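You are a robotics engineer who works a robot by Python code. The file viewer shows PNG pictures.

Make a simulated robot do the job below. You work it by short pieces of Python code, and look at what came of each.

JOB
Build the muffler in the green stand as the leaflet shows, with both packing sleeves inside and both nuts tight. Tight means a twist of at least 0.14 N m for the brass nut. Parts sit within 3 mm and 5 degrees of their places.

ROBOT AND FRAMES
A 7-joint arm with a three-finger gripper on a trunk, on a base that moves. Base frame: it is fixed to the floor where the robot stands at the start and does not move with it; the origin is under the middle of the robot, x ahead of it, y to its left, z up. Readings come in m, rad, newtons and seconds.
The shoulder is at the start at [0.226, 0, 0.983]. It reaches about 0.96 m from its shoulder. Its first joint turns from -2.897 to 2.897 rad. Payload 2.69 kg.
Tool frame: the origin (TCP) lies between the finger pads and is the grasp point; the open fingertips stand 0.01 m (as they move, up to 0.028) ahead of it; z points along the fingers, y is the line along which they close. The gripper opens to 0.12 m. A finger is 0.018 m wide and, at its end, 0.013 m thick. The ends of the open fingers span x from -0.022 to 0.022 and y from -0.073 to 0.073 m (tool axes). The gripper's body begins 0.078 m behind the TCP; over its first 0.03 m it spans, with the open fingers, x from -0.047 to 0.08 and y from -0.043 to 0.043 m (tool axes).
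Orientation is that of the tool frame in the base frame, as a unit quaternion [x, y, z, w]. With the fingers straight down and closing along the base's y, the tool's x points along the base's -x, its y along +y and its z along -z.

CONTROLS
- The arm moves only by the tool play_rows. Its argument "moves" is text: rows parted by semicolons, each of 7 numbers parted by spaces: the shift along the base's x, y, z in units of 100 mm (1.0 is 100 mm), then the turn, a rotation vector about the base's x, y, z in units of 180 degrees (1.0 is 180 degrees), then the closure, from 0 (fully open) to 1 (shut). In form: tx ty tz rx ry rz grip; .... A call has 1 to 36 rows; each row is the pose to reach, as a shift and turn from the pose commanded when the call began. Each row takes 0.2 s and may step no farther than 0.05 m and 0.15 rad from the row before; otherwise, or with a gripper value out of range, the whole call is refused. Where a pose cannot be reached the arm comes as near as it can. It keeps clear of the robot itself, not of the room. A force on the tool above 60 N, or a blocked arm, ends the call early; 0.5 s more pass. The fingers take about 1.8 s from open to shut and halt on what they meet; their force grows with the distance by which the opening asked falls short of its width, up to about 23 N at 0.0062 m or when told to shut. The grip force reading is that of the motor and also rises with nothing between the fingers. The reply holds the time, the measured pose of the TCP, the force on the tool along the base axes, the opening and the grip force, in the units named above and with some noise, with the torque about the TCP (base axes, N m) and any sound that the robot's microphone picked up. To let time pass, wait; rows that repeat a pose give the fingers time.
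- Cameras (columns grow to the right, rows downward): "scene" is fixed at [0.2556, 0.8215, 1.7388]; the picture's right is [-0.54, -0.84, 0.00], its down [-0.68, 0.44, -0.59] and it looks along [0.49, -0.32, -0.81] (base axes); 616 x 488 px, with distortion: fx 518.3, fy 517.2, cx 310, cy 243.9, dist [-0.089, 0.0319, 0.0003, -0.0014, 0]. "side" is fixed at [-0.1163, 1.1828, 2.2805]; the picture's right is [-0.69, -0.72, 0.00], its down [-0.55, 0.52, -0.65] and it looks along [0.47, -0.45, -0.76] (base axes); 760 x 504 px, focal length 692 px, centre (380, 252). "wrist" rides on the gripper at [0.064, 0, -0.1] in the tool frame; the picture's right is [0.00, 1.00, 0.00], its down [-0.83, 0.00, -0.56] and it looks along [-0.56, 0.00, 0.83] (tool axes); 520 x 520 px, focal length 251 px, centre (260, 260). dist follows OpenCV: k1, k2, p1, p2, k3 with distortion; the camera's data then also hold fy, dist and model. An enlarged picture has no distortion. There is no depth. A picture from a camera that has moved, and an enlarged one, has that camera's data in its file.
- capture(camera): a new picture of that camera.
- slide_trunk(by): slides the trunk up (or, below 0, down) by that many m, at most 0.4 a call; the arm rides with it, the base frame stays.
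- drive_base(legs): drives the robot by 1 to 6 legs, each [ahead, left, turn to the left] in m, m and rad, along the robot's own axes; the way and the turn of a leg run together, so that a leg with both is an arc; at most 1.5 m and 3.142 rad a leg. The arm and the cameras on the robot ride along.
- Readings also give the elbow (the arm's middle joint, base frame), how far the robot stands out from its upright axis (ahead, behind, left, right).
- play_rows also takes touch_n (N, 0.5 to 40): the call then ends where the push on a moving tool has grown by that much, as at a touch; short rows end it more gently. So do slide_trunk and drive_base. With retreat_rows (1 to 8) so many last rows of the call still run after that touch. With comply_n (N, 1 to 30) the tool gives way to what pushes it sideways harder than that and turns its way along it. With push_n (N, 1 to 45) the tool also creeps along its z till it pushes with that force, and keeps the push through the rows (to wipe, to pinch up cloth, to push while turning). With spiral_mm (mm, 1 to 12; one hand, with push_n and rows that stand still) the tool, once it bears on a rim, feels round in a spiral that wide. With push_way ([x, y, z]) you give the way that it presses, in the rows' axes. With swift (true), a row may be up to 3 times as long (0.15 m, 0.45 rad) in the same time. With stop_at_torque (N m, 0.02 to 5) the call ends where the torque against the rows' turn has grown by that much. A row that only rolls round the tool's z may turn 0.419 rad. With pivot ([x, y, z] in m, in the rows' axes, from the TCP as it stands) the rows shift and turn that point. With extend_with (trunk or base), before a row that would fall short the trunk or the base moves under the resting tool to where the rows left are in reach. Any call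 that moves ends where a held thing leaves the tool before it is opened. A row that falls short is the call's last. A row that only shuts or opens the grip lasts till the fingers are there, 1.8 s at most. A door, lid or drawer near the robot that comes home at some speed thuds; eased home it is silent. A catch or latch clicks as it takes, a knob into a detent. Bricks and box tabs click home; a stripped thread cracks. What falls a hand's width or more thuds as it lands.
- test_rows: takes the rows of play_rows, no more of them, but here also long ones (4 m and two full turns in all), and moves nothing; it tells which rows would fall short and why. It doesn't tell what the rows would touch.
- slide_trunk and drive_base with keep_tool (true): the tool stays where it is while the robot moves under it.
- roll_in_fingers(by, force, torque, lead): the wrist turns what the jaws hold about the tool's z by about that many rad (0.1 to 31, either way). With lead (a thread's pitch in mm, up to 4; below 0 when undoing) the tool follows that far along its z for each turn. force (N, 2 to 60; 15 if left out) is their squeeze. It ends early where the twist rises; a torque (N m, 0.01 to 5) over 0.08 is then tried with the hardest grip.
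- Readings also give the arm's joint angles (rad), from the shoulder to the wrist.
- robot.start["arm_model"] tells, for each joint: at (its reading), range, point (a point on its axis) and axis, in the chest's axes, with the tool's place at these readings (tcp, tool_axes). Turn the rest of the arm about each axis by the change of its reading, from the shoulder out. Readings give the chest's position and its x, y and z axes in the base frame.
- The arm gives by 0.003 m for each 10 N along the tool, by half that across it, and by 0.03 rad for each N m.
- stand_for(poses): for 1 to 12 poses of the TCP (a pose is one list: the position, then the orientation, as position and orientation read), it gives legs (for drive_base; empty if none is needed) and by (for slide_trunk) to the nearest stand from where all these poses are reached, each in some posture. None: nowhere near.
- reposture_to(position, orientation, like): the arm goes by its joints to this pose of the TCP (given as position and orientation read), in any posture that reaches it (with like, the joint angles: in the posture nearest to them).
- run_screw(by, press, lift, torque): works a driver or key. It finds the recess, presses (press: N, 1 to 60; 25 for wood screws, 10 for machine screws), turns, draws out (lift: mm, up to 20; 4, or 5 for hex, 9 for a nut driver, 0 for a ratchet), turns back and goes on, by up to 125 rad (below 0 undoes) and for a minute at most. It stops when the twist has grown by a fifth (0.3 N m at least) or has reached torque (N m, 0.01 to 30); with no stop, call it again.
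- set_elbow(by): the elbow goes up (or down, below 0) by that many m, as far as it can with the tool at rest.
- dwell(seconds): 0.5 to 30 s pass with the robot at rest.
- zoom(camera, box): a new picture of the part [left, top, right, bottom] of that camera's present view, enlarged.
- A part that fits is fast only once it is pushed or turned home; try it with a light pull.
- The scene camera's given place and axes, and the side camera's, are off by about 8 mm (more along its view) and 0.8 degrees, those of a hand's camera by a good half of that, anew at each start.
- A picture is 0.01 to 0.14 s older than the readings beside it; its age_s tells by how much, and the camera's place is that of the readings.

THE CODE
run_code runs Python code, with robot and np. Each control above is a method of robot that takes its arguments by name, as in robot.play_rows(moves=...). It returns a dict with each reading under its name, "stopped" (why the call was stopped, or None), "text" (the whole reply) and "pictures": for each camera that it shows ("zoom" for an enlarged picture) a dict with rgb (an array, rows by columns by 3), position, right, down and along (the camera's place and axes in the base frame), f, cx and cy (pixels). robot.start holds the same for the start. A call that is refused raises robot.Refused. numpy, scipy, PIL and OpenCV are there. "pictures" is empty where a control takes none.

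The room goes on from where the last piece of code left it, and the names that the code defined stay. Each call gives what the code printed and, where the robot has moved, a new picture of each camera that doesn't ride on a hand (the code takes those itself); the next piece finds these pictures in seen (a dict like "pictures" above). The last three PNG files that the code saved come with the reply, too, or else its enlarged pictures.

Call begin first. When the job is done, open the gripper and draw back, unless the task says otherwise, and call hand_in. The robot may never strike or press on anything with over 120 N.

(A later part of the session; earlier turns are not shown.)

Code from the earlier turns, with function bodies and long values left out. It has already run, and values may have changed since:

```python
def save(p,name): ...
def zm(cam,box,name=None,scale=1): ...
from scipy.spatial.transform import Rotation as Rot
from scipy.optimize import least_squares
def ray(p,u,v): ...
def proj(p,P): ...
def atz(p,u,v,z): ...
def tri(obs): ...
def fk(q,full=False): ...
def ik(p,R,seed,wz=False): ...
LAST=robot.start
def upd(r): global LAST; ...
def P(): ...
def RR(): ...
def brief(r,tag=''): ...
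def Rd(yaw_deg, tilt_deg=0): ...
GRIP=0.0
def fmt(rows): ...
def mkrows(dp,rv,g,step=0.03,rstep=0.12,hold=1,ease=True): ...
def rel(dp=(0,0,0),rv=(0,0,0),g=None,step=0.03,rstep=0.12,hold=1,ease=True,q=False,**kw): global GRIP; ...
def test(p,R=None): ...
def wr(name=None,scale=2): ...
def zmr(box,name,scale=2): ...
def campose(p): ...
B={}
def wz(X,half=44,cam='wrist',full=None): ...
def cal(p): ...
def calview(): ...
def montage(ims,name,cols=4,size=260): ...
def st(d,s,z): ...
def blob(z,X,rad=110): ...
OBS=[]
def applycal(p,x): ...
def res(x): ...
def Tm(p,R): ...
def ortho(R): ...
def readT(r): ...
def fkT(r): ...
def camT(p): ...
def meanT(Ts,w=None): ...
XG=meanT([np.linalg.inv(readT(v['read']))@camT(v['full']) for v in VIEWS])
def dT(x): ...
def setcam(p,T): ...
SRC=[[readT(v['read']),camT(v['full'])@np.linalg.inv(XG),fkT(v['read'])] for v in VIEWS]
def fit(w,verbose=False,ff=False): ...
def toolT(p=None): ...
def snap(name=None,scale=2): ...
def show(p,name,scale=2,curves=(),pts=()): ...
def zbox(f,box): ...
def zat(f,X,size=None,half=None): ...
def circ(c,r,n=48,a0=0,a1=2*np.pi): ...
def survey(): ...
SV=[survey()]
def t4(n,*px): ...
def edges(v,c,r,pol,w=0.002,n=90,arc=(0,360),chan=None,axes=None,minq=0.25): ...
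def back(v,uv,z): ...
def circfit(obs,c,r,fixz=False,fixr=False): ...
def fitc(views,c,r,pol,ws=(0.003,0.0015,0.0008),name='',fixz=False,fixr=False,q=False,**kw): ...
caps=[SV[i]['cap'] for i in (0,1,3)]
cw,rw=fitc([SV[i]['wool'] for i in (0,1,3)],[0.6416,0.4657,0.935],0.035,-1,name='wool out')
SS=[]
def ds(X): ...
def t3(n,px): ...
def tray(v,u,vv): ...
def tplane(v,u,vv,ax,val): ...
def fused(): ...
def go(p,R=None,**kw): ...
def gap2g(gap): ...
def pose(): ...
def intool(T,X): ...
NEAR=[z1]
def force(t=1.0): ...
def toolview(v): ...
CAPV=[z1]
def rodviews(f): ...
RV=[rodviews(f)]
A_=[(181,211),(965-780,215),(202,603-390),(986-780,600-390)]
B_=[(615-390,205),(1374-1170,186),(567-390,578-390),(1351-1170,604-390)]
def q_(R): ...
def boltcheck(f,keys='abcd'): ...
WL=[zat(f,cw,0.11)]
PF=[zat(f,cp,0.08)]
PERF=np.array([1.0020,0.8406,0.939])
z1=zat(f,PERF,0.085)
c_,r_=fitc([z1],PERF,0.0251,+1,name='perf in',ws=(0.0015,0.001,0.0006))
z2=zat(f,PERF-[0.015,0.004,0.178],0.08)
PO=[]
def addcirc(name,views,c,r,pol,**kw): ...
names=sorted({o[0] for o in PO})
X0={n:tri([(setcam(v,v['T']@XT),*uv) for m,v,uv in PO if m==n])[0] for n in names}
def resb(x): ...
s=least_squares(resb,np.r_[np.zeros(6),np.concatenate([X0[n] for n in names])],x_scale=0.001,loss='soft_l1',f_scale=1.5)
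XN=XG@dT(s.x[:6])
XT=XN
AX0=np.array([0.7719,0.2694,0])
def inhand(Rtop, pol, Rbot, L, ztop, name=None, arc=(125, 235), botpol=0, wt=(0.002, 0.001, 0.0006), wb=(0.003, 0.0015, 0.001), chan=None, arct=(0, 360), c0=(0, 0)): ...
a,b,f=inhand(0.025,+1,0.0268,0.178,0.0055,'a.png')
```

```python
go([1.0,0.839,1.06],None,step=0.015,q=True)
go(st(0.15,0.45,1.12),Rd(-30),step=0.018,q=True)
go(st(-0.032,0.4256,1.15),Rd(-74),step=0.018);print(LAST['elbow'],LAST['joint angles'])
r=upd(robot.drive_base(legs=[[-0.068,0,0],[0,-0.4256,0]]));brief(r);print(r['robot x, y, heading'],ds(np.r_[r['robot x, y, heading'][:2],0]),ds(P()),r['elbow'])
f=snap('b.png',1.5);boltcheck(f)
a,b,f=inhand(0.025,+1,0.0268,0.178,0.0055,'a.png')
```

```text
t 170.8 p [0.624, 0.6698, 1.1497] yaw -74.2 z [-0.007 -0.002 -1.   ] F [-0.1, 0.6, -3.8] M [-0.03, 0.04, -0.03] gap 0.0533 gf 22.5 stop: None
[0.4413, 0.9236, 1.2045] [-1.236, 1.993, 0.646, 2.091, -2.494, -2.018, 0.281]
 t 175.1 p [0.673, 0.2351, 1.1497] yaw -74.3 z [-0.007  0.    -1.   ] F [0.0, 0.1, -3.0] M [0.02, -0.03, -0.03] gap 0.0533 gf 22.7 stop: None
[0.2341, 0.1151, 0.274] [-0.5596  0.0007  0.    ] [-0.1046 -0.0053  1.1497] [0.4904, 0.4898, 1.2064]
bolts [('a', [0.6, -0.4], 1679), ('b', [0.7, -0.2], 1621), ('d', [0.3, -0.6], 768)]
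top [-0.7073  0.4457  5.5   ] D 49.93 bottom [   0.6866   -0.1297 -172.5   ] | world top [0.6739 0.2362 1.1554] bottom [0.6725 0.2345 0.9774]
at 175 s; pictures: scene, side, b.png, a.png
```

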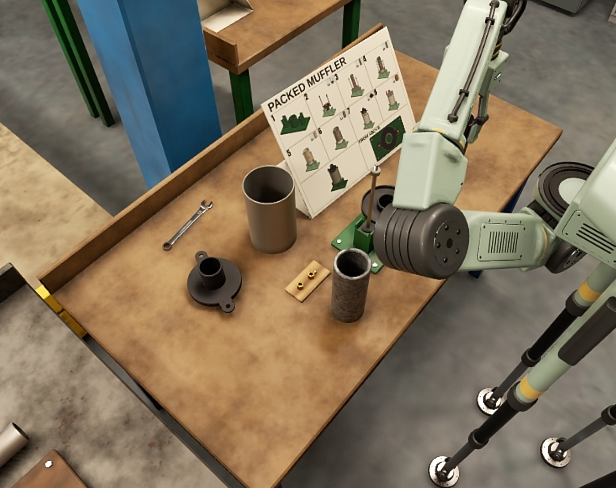

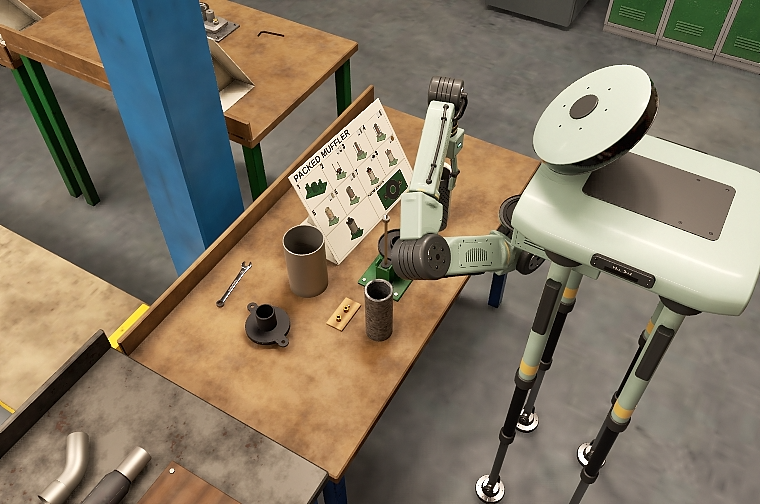

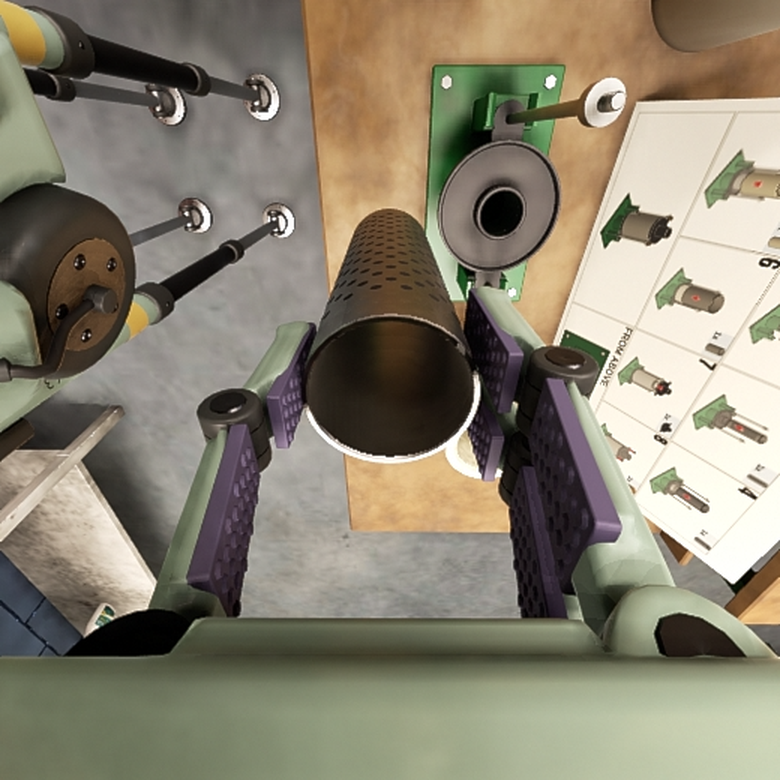

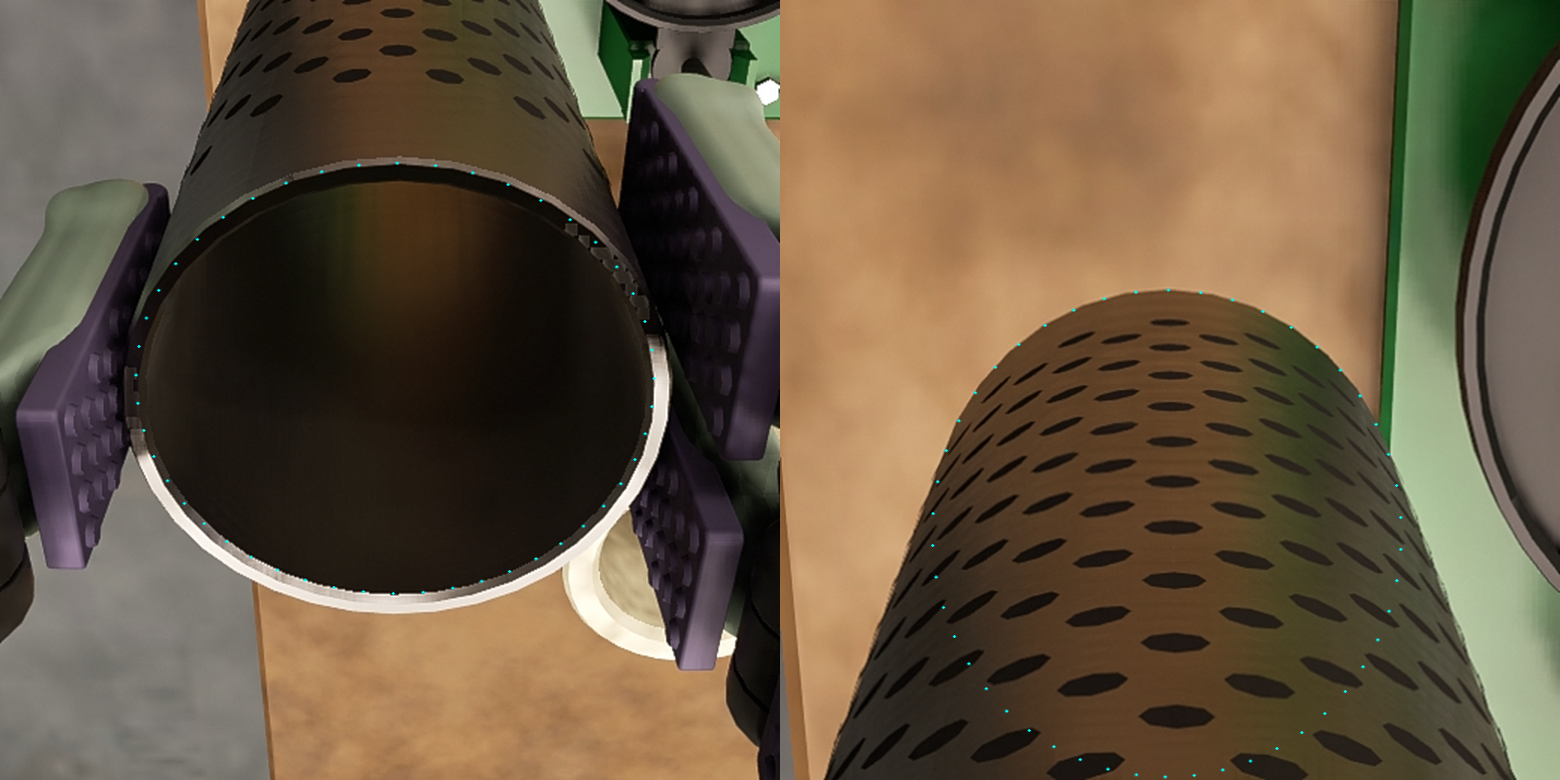

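```python
Mup=np.diag([-1.,1,-1,1])
def Wp(T,X): return (T@Mup@np.r_[X,1])[:3]
def goheld(bt,target,R=None,**kw):
    # bring the held point bt (tool-up frame) to target
    T=fused();Rm=T[:3,:3] if R is None else R.as_matrix()
    return go(np.array(target)-Rm@(Mup[:3,:3]@bt),R,**kw)
bt=np.array([0.00065,-0.0001,-0.1725])
go(st(-0.10,0,1.11),Rd(-74),step=0.012,q=True)
goheld(bt,AX0+[0,0,0.93],Rd(-74),step=0.012,q=True)
goheld(bt,AX0+[0,0,0.866],Rd(-74),step=0.008);T=pose();print(Wp(T,bt)-AX0)
def rimcheck(bt,Rb,name='a.png',arc=(20,190),size=0.15):
    f=snap();z=zat(f,AX0+[0,0,0.847],size)
    c,r=fitc([z],AX0+[0,0,0.8465],0.05675,+1,name='rim',arc=arc,ws=(0.0015,0.001,0.0006))
    bw=Wp(f['T'],bt);print('bottom',bw,'bottom - rim centre (mm)',(bw-c)*1000)
    show(z,name,2,[circ(c,r),circ(bw,Rb)]);return bw-c
e=rimcheck(bt,0.0268)
```

```text
t 181.6 p [0.7726, 0.2695, 1.0409] yaw -74.2 z [-0.001 -0.002 -1.   ] F [-0.6, 0.2, -3.3] M [0.0, 0.02, 0.01] gap 0.0533 gf 22.3 stop: None
fused [0.7725 0.269  1.0399] yaw -74.10 z [-0.0001 -0.0013 -1.    ] elbow [0.5206, 0.5063, 1.1608]
[ 0.0007 -0.0013  0.8674]
rim c [0.7725 0.2684 0.8465] D 113.1 e 0.04 [([0.7725, 0.2684], 113.1, 0.04, 90)]
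bottom [0.7726 0.2681 0.8674] bottom - rim centre (mm) [ 0.0659 -0.2451 20.9448]
at 182 s; pictures: scene, side, a.png
```

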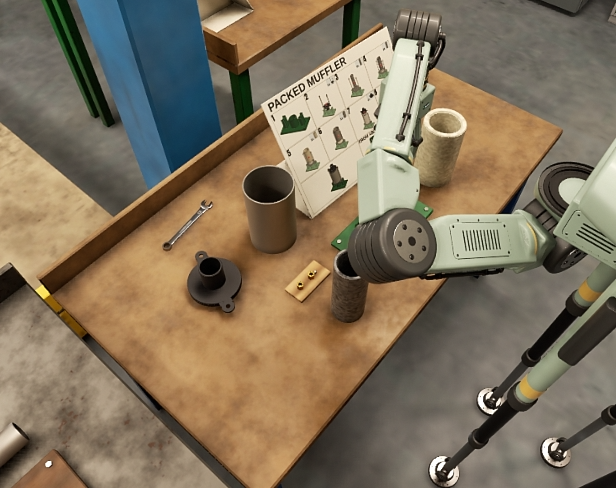

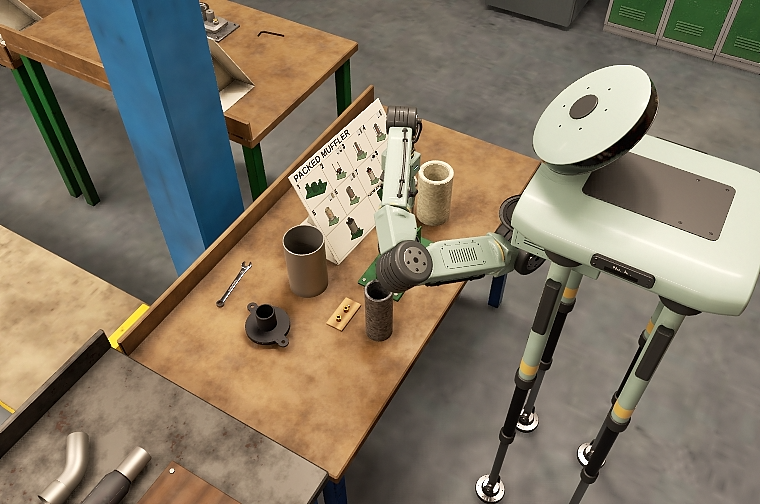

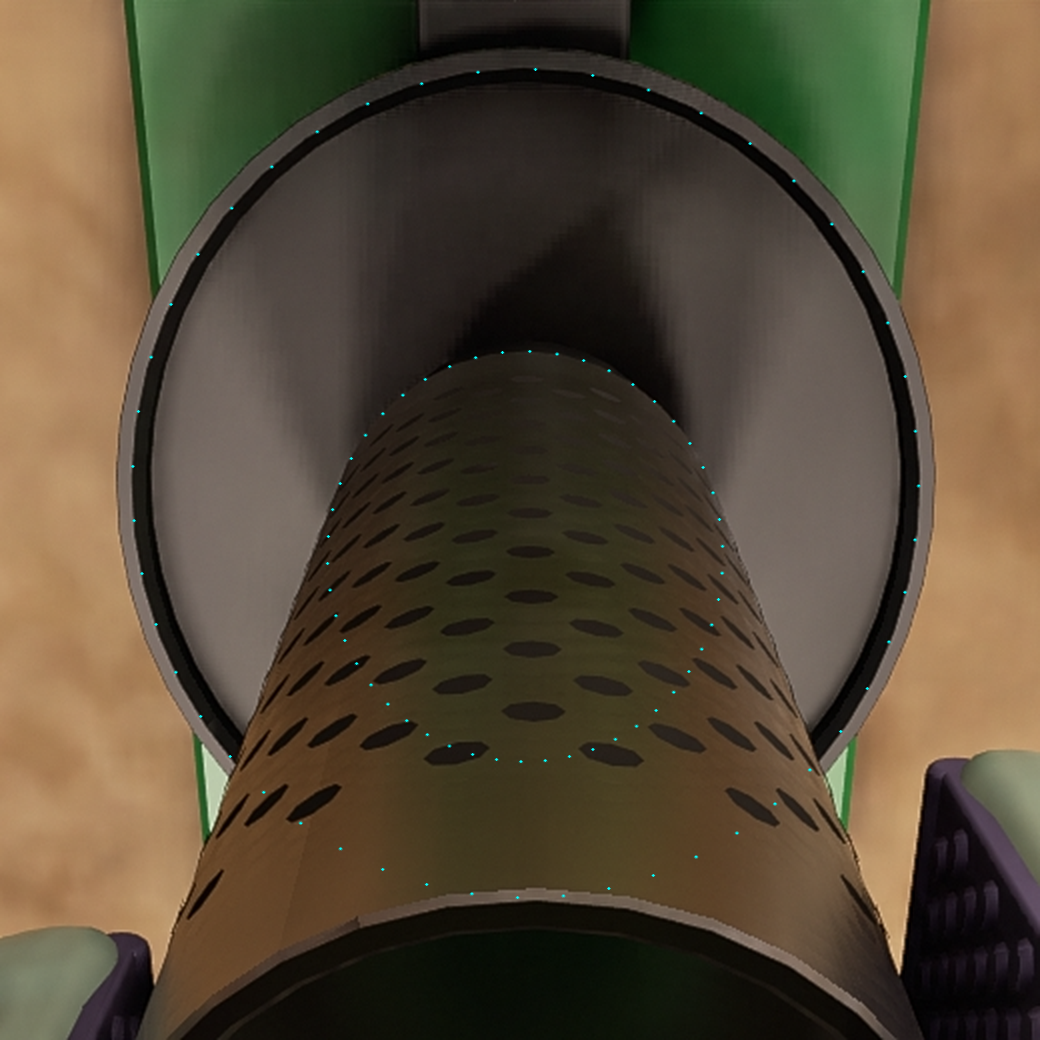

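```python
r=rel((0,0,-0.034),step=0.002,touch_n=5,ease=False);T=pose();print(Wp(T,bt));force()
e=rimcheck(bt,0.0268)
```

```text
t 185.4 p [0.7706, 0.27, 1.0109] yaw -74.2 z [-0.001 -0.002 -1.   ] F [0.0, -0.4, -2.3] M [0.01, -0.01, 0.02] gap 0.0533 gf 22.3 stop: stopped in row 16: the force on the tool changed by as much as was asked; the commanded pose now lies on the row's line, as far along as the tool got
fused [0.7708 0.2694 1.0118] yaw -74.02 z [-0.0001 -0.0012 -1.    ] elbow [0.5199, 0.5123, 1.1496]
[0.7708 0.2686 0.8393]
mean F [-0.3, 0.3, -2.5] M [0.01, 0.0, -0.03] gap 0.0533 gf 22.5
rim c [0.7716 0.2689 0.8465] D 113.0 e 0.03 [([0.7716, 0.2689], 113.0, 0.03, 90)]
bottom [0.7709 0.2685 0.8393] bottom - rim centre (mm) [-0.7612 -0.352  -7.1616]
at 186 s; pictures: scene, side, a.png
```

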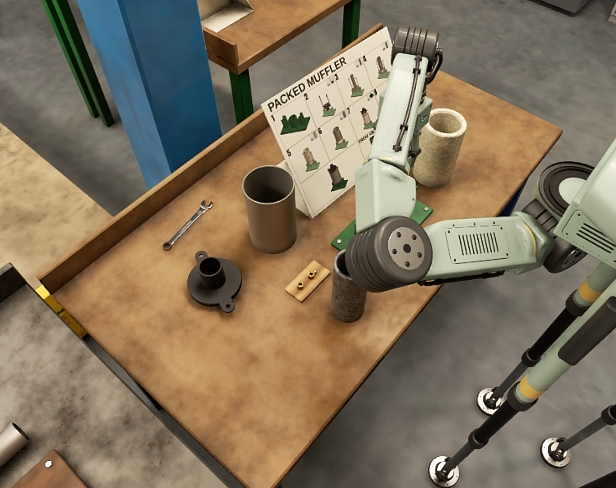

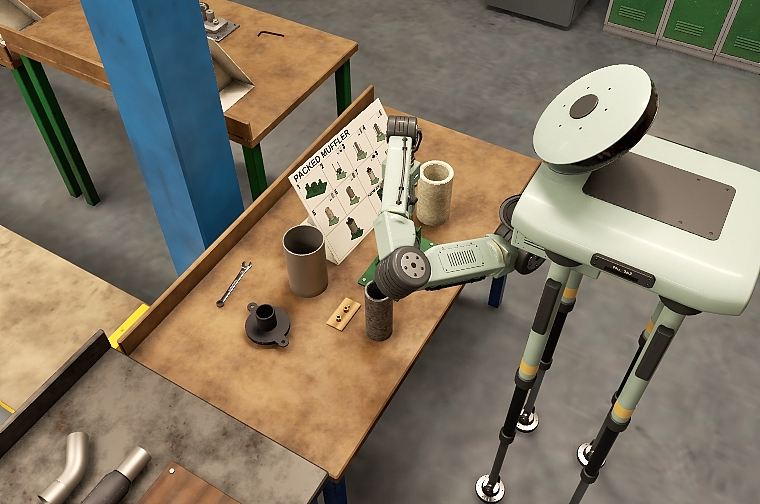

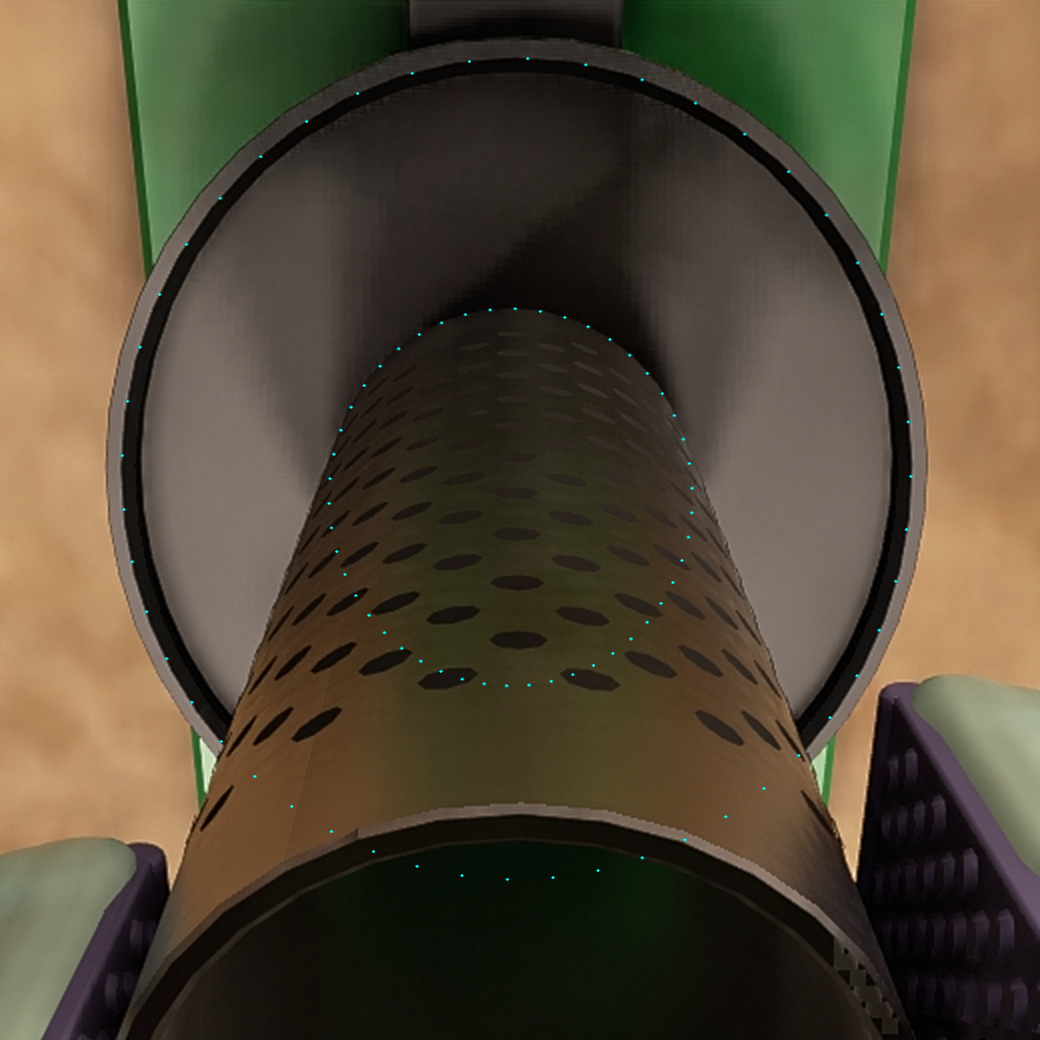

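```python
rel((0.0007,0.0003,0),q=True)
rel((0,0,-0.001),q=True);force(0.5)
rel(g=gap2g(0.075),hold=2)
rel((0,0,0.055),step=0.008,touch_n=4,q=True)
TV=[];f=snap();TV.append(zat(f,AX0+[0,0,1.017],0.085))
go(st(-0.01,0.01,1.12),Rd(-40),q=True);f=snap();TV.append(zat(f,AX0+[0,0,1.017],0.085))
go(st(-0.03,0.03,1.12),Rd(16),q=True,g=0.0);f=snap();TV.append(zat(f,AX0+[0,0,1.017],0.085))
ct,rt=fitc(TV,AX0+[0,0,1.017],0.0266,-1,name='tube top',ws=(0.002,0.001,0.0006));print(ds(ct),ct-AX0)
montage([show(v,None,1,[circ(ct,rt)]) for v in TV],'a.png',3,520)
```

```text
mean F [-0.4, -0.2, 0.1] M [-0.05, 0.05, -0.03] gap 0.0533 gf 22.0
 t 189.1 p [0.7711, 0.2703, 1.0105] yaw -74.2 z [-0.002 -0.003 -1.   ] F [0.4, 0.7, -0.2] M [-0.02, 0.05, 0.0] gap 0.0748 gf 0.0 stop: None
tube top c [0.7709 0.2687 1.0182] D 53.4 e 0.09 [([0.7712, 0.268], 53.7, 0.04, 90), ([0.7712, 0.2685], 53.7, 0.02, 90), ([0.7714, 0.2688], 53.7, 0.04, 71)]
[-0.0013 -0.      1.0182] [-0.001  -0.0007  1.0182]
at 196 s; pictures: scene, side, a.png
```

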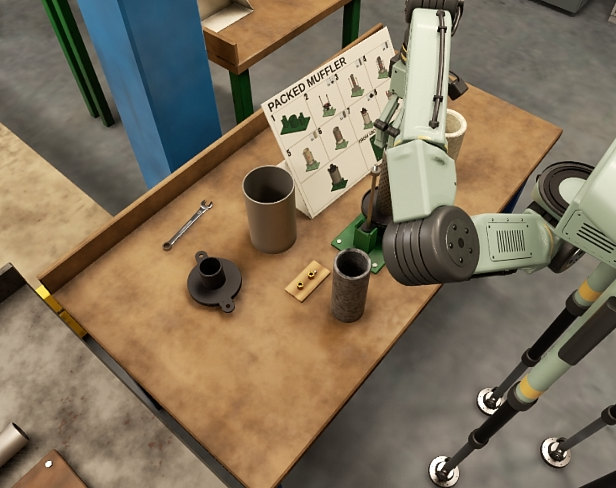

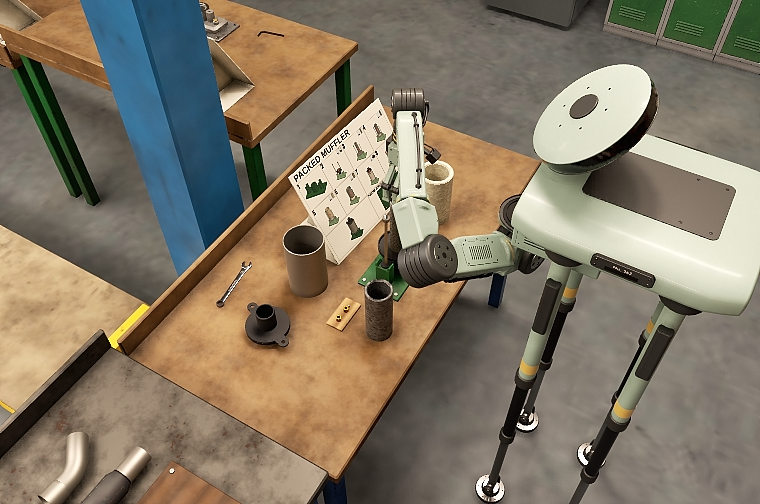

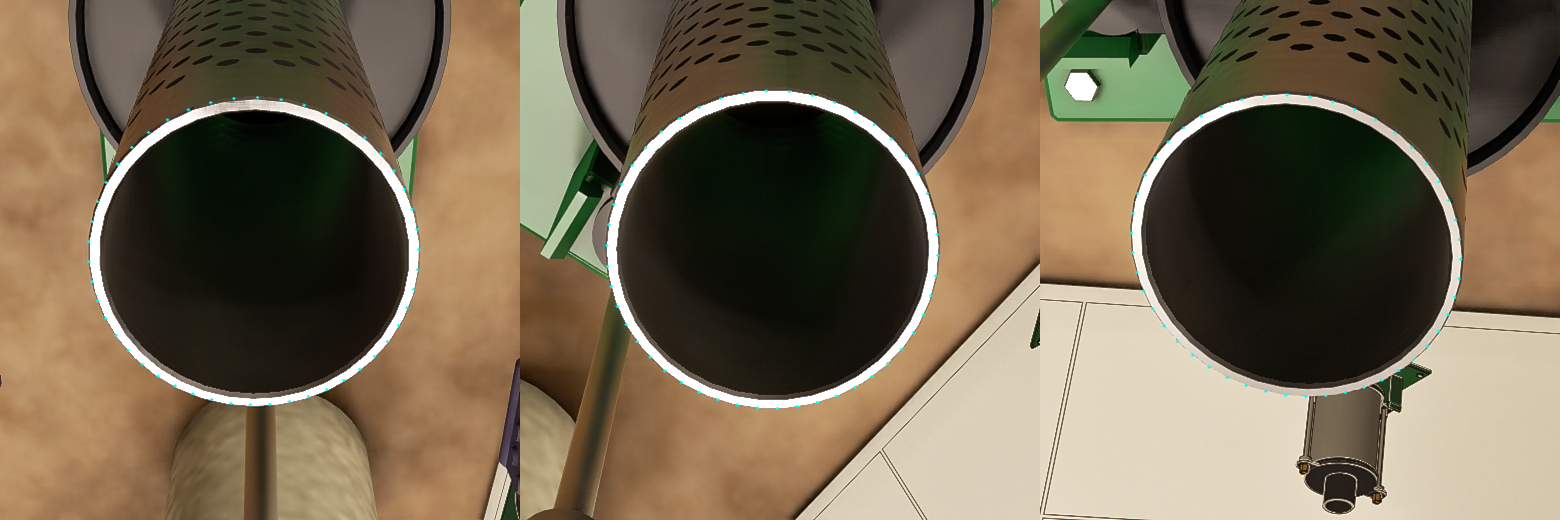

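```python
TUBE=np.array([0.7711,0.2686,1.0175])
WOOL=np.array([0.6438,0.4678,0.935])
go(WOOL+[0,0,0.17],Rd(-74),q=True);f=snap();WL.append(zat(f,WOOL,0.11))
go(WOOL+[0,0,0.05],Rd(-74),g=gap2g(0.09),q=True,step=0.015);pose();f=snap();WL.append(zat(f,WOOL,0.11))
cw,rw=fitc([setcam(v,v['T']@XT) for v in WL],WOOL,0.0346,-1,name='wool out',ws=(0.0015,0.001,0.0006))
show(f,'a.png',1.5);show(WL[-1],'b.png',2,[circ(cw,rw)])
```

```text
fused [0.6435 0.4679 0.9847] yaw -73.79 z [-0.0008  0.002  -1.    ] elbow [0.2933, 0.4848, 1.1393]
wool out c [0.6436 0.467  0.9329] D 69.5 e 0.10 [([0.6445, 0.4676], 69.1, 0.04, 89), ([0.6433, 0.4674], 68.9, 0.03, 90), ([0.6439, 0.4681], 68.6, 0.04, 89)]
at 202 s; pictures: scene, side, a.png, b.png
```

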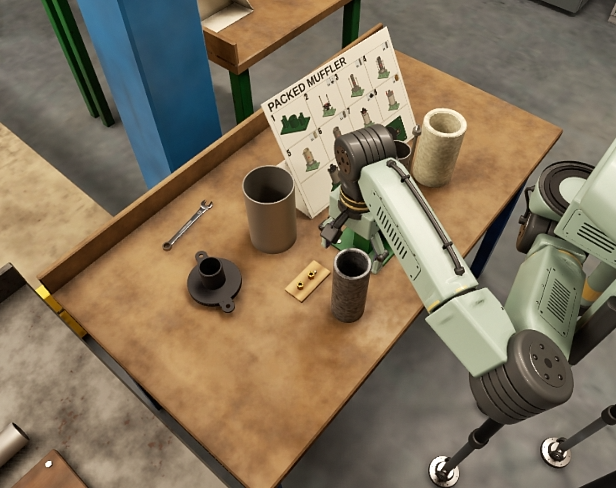

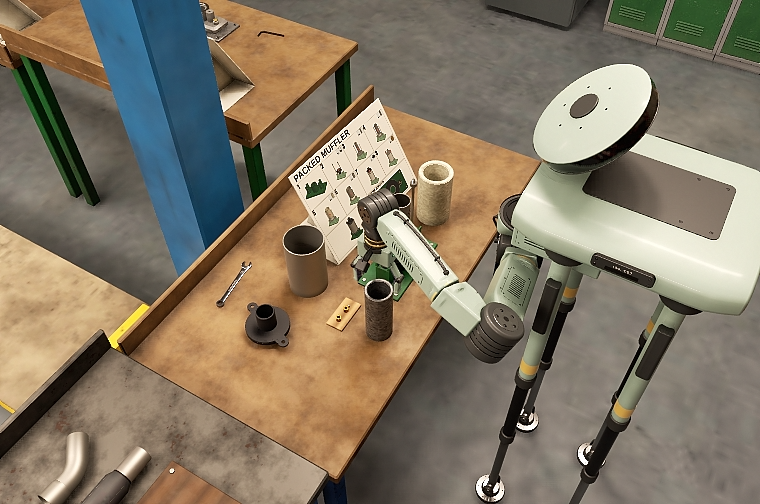

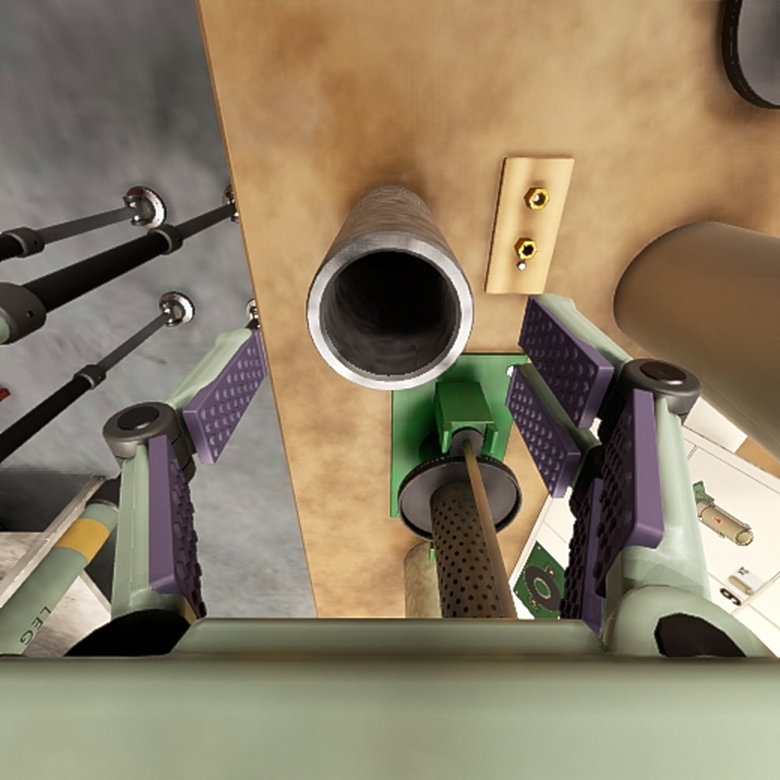

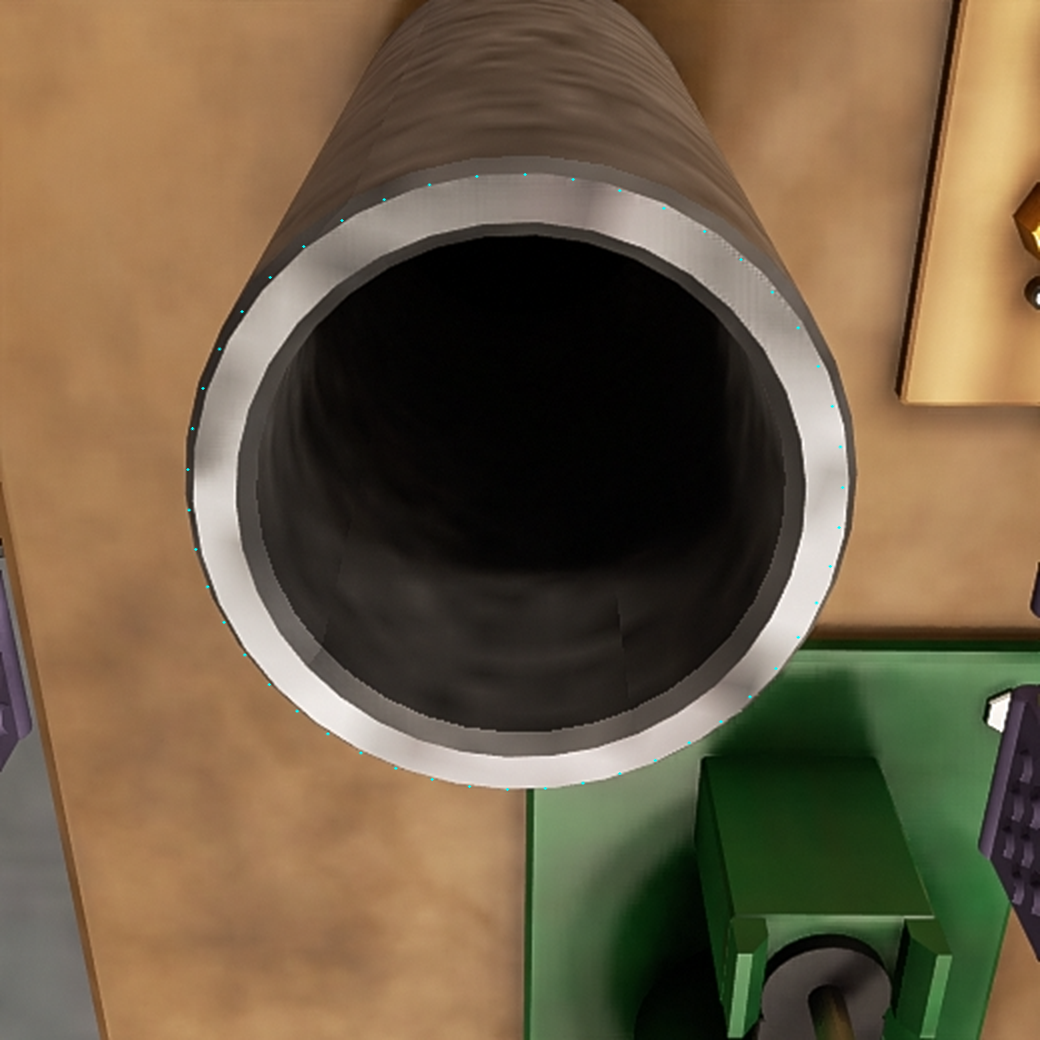

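```python
WOOL=np.array([0.6438,0.4675,0.934])
print(robot.stand_for(poses=[st(0,0,1.185).tolist()+q_(Rd(-74))])['text'])
r=go(WOOL+[0,0,-0.017],Rd(-74),step=0.008,touch_n=3);T=pose()
f=snap();z1=zat(f,WOOL,0.11)
c_,r_=fitc([z1],WOOL,0.0346,-1,name='wool',ws=(0.0015,0.001,0.0006));print(intool(f['T'],c_))
show(z1,'a.png',1.5,[circ(c_,r_)])
```

```text
legs: []
by: 0.0
 t 205.3 p [0.6456, 0.468, 0.916] yaw -74.3 z [-0.     0.003 -1.   ] F [0.3, 0.0, -1.0] M [0.03, 0.02, -0.03] gap 0.0901 gf 0.1 stop: None
fused [0.6446 0.4685 0.9164] yaw -74.31 z [-0.0005  0.0017 -1.    ] elbow [0.2876, 0.4893, 1.1044]
wool c [0.6442 0.4684 0.934 ] D 70.6 e 0.15 [([0.6442, 0.4684], 70.6, 0.15, 76)]
[ -0.007   -0.4565 -17.5881]
at 205 s; pictures: scene, side, a.png
```

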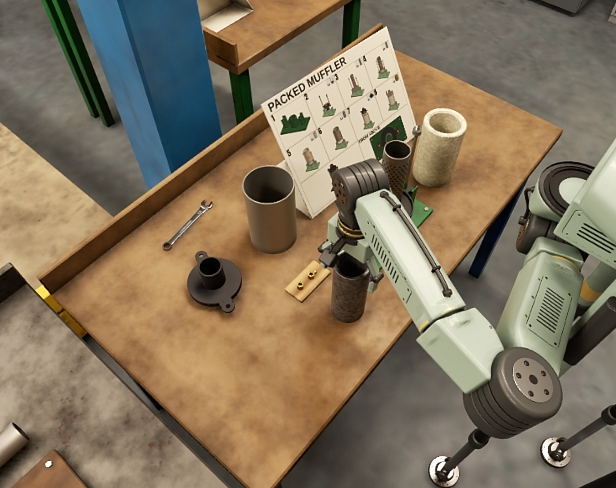

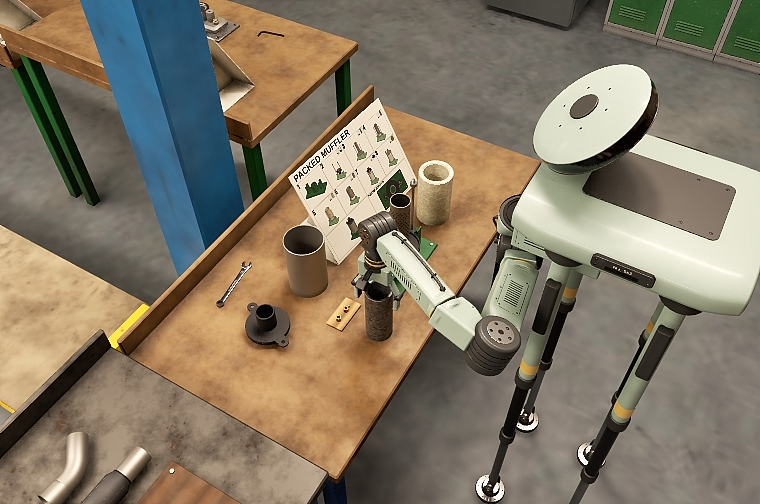

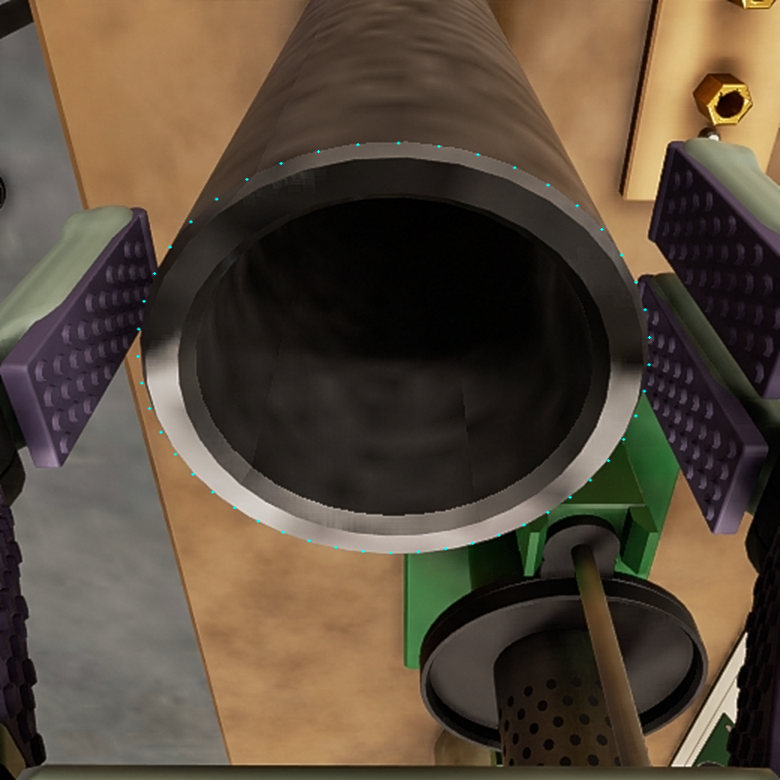

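```python
rel(g=gap2g(0.076),q=True)
r=rel(g=1.0,hold=3);force(0.5)
a,b,f=inhand(0.030,+1,0.0357,0.172,0.0175,None,arct=(-70,70),wt=(0.0012,0.0008,0.0006))
r=rel((0,0,0.03),step=0.006);force(0.5)
a,b,f=inhand(0.030,+1,0.0357,0.172,0.0175,'a.png',arct=(-70,70),wt=(0.0012,0.0008,0.0006))
```

```text
t 207.5 p [0.6455, 0.468, 0.916] yaw -74.3 z [-0.     0.003 -1.   ] F [0.2, -0.7, 0.6] M [-0.05, -0.02, 0.04] gap 0.0698 gf 22.6 stop: None
mean F [-0.2, -1.5, 0.5] M [0.0, 0.0, -0.01] gap 0.0698 gf 22.4
top [ 1.4613  0.3075 17.5   ] D 60.28 bottom [   1.2295    0.0914 -154.5   ] | world top [0.6452 0.4671 0.9338] bottom [0.6448 0.4676 0.7618]
 t 209.7 p [0.6459, 0.4676, 0.9455] yaw -74.3 z [-0.     0.003 -1.   ] F [-0.5, 1.0, -1.5] M [0.0, -0.01, -0.01] gap 0.0698 gf 22.1 stop: None
mean F [0.4, -0.4, -1.1] M [0.0, 0.02, 0.01] gap 0.0698 gf 22.8
top [ 1.4729  0.3128 17.5   ] D 60.26 bottom [   1.1263    0.0354 -154.5   ] | world top [0.6459 0.4667 0.9629] bottom [0.6455 0.4673 0.7909]
at 210 s; pictures: scene, side, a.png
```

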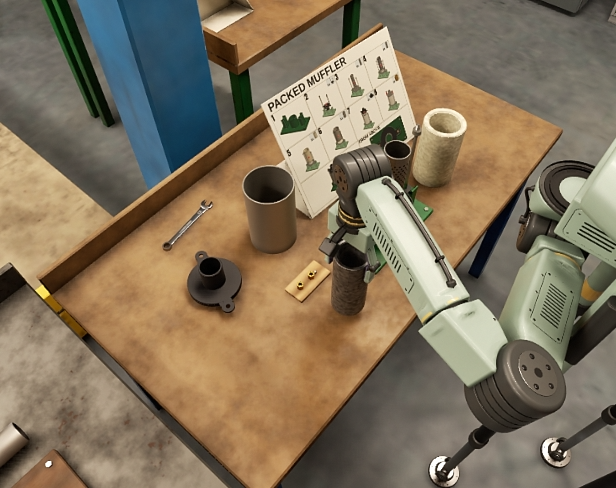

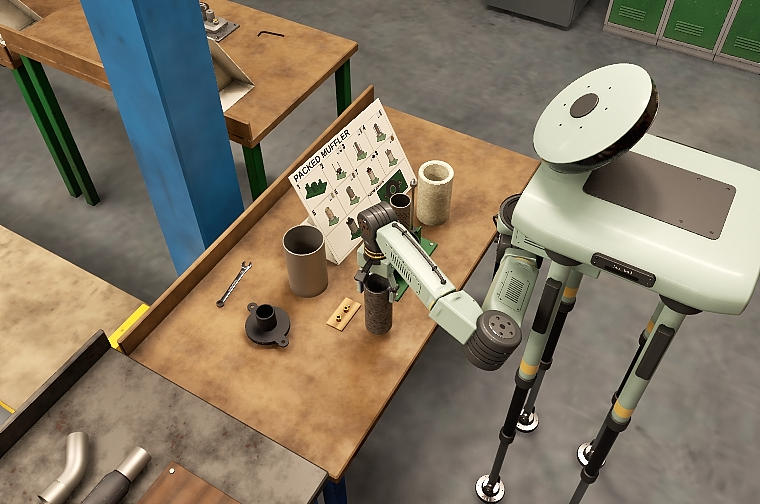

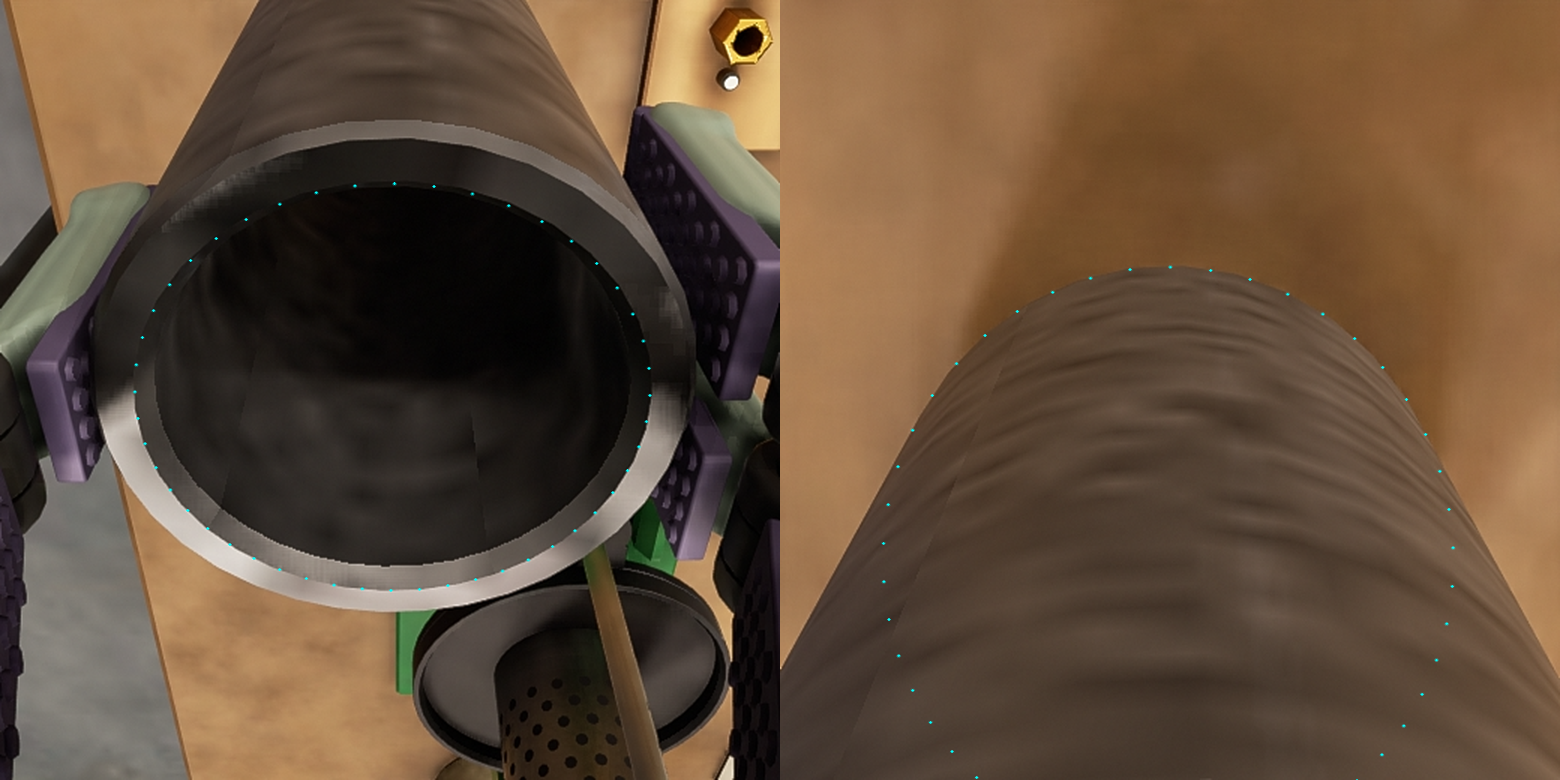

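```python
bt=np.array([0.001,0.0001,-0.1565])
go(WOOL+[0,0,0.176],None,step=0.02,q=True)
go(st(-0.10,0.1,1.15),Rd(-74),step=0.02,q=True)
go(st(-0.10,0,1.186),Rd(-74),step=0.015);T=pose();print(Wp(T,bt),LAST['joint angles'])
print(test(st(0,0,1.186),Rd(-74))['text'])
f=snap();z=zat(f,TUBE,0.085);ct,rt=fitc([z],TUBE,0.0268,-1,name='tube top',ws=(0.002,0.001,0.0006))
show(f,'a.png',1.5,[circ(ct,rt)])
```

```text
t 214.5 p [0.645, 0.4097, 1.1283] yaw -74.3 z [-0.004 -0.005 -1.   ] F [0.0, 0.0, -1.5] M [-0.01, 0.01, -0.05] gap 0.0698 gf 22.7 stop: None
fused [0.6453 0.4097 1.1284] yaw -74.27 z [-0.0043 -0.005  -1.    ] elbow [0.3404, 0.48, 1.1886]
[0.645  0.408  0.9719] [-1.728, 1.955, 0.822, 1.991, -2.3, -2.011, 0.984]
would fall short: row 1, 2, 3, 4, 5 (row 1: the arm would meet the robot's body; short by 0.04 m and 0.0 rad; another posture of the arm reaches the last pose; with extend_with the robot looks for a place from which the rows are in reach)
tube top c [0.77   0.2697 1.0175] D 53.9 e 0.15 [([0.77, 0.2697], 53.9, 0.15, 54)]
at 215 s; pictures: scene, side, a.png
```

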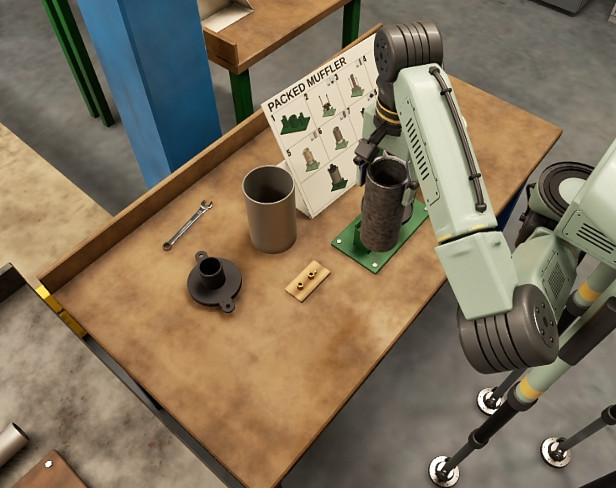

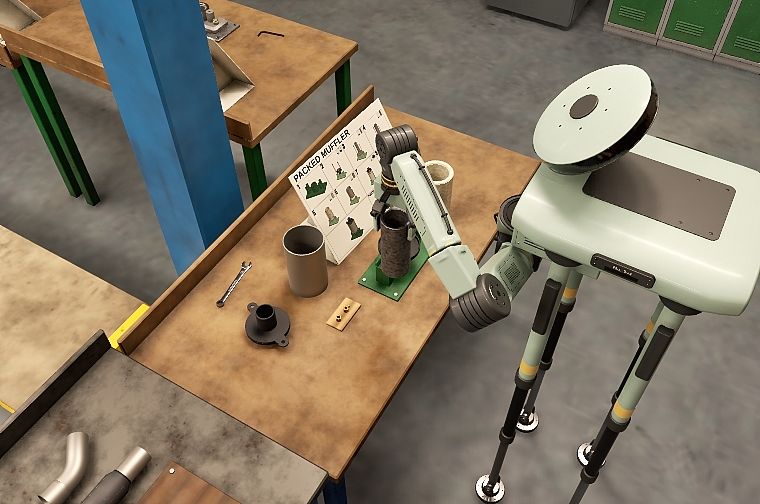

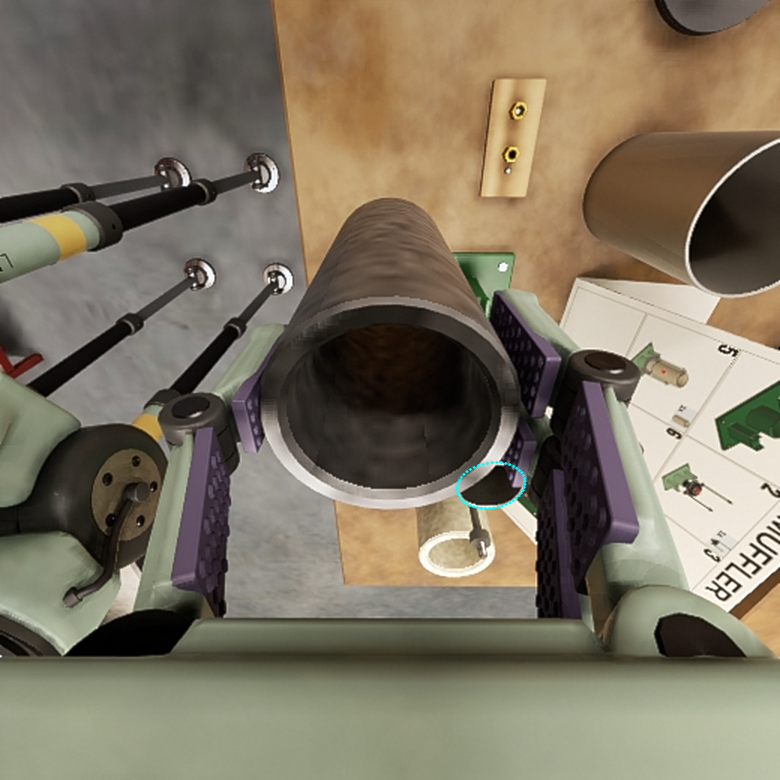

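```python
print(LAST['text'].splitlines()[-2:])
_rel=rel
def rel(*a,**k):
    r=_rel(*a,**k)
    ex=[l for l in r['text'].splitlines() if not any(l.startswith(h) for h in ('t:','position','orientation','force','moment','finger_gap','grip_force','joint','elbow','trunk travel','robot x','stands out','chest','stopped in row'))]
    if ex: print('  !!',ex)
    return r
def testpath(pts,R=None):
    T=fused();p0=T[:3,3];rows=[];prev=p0
    rv=np.zeros(3) if R is None else (R*Rot.from_matrix(T[:3,:3]).inv()).as_rotvec()
    for p in pts:
        n=max(1,int(np.ceil(np.linalg.norm(p-prev)/0.03)))
        for i in range(1,n+1): rows.append(np.r_[(prev+(p-prev)*i/n-p0)*10,rv/np.pi,GRIP])
        prev=np.array(p)
    print(len(rows),robot.test_rows(moves=fmt(rows))['text'])
print(ds(P()))
testpath([st(-0.085,0.15,1.10),st(-0.085,0,1.10),st(-0.085,0,1.186),st(0,0,1.186)])
testpath([st(-0.085,0.15,1.10),st(-0.085,0,1.10),st(-0.075,0,1.15),st(-0.075,0,1.183),st(0,0,1.183)])
```

```text
['chest position: [0.3533, 0.1486, 1.0334]', 'chest axes: [[0.9626, 0.271, -0.0001], [-0.271, 0.9626, -0.0001], [0.0001, 0.0001, 1.0]]']
[-0.0833  0.1703  1.1283]
13 would fall short: row 10, 11, 12 (row 10: the arm would meet the robot's body; short by 0.015 m and 0.0 rad; another posture of the arm reaches the last pose; with extend_with the robot looks for a place from which the rows are in reach)
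14 would fall short: row 11, 12 (row 11: the arm would meet the robot's body; short by 0.01 m and 0.0 rad; another posture of the arm reaches the last pose; with extend_with the robot looks for a place from which the rows are in reach)
at 215 s; pictures: scene, side
```

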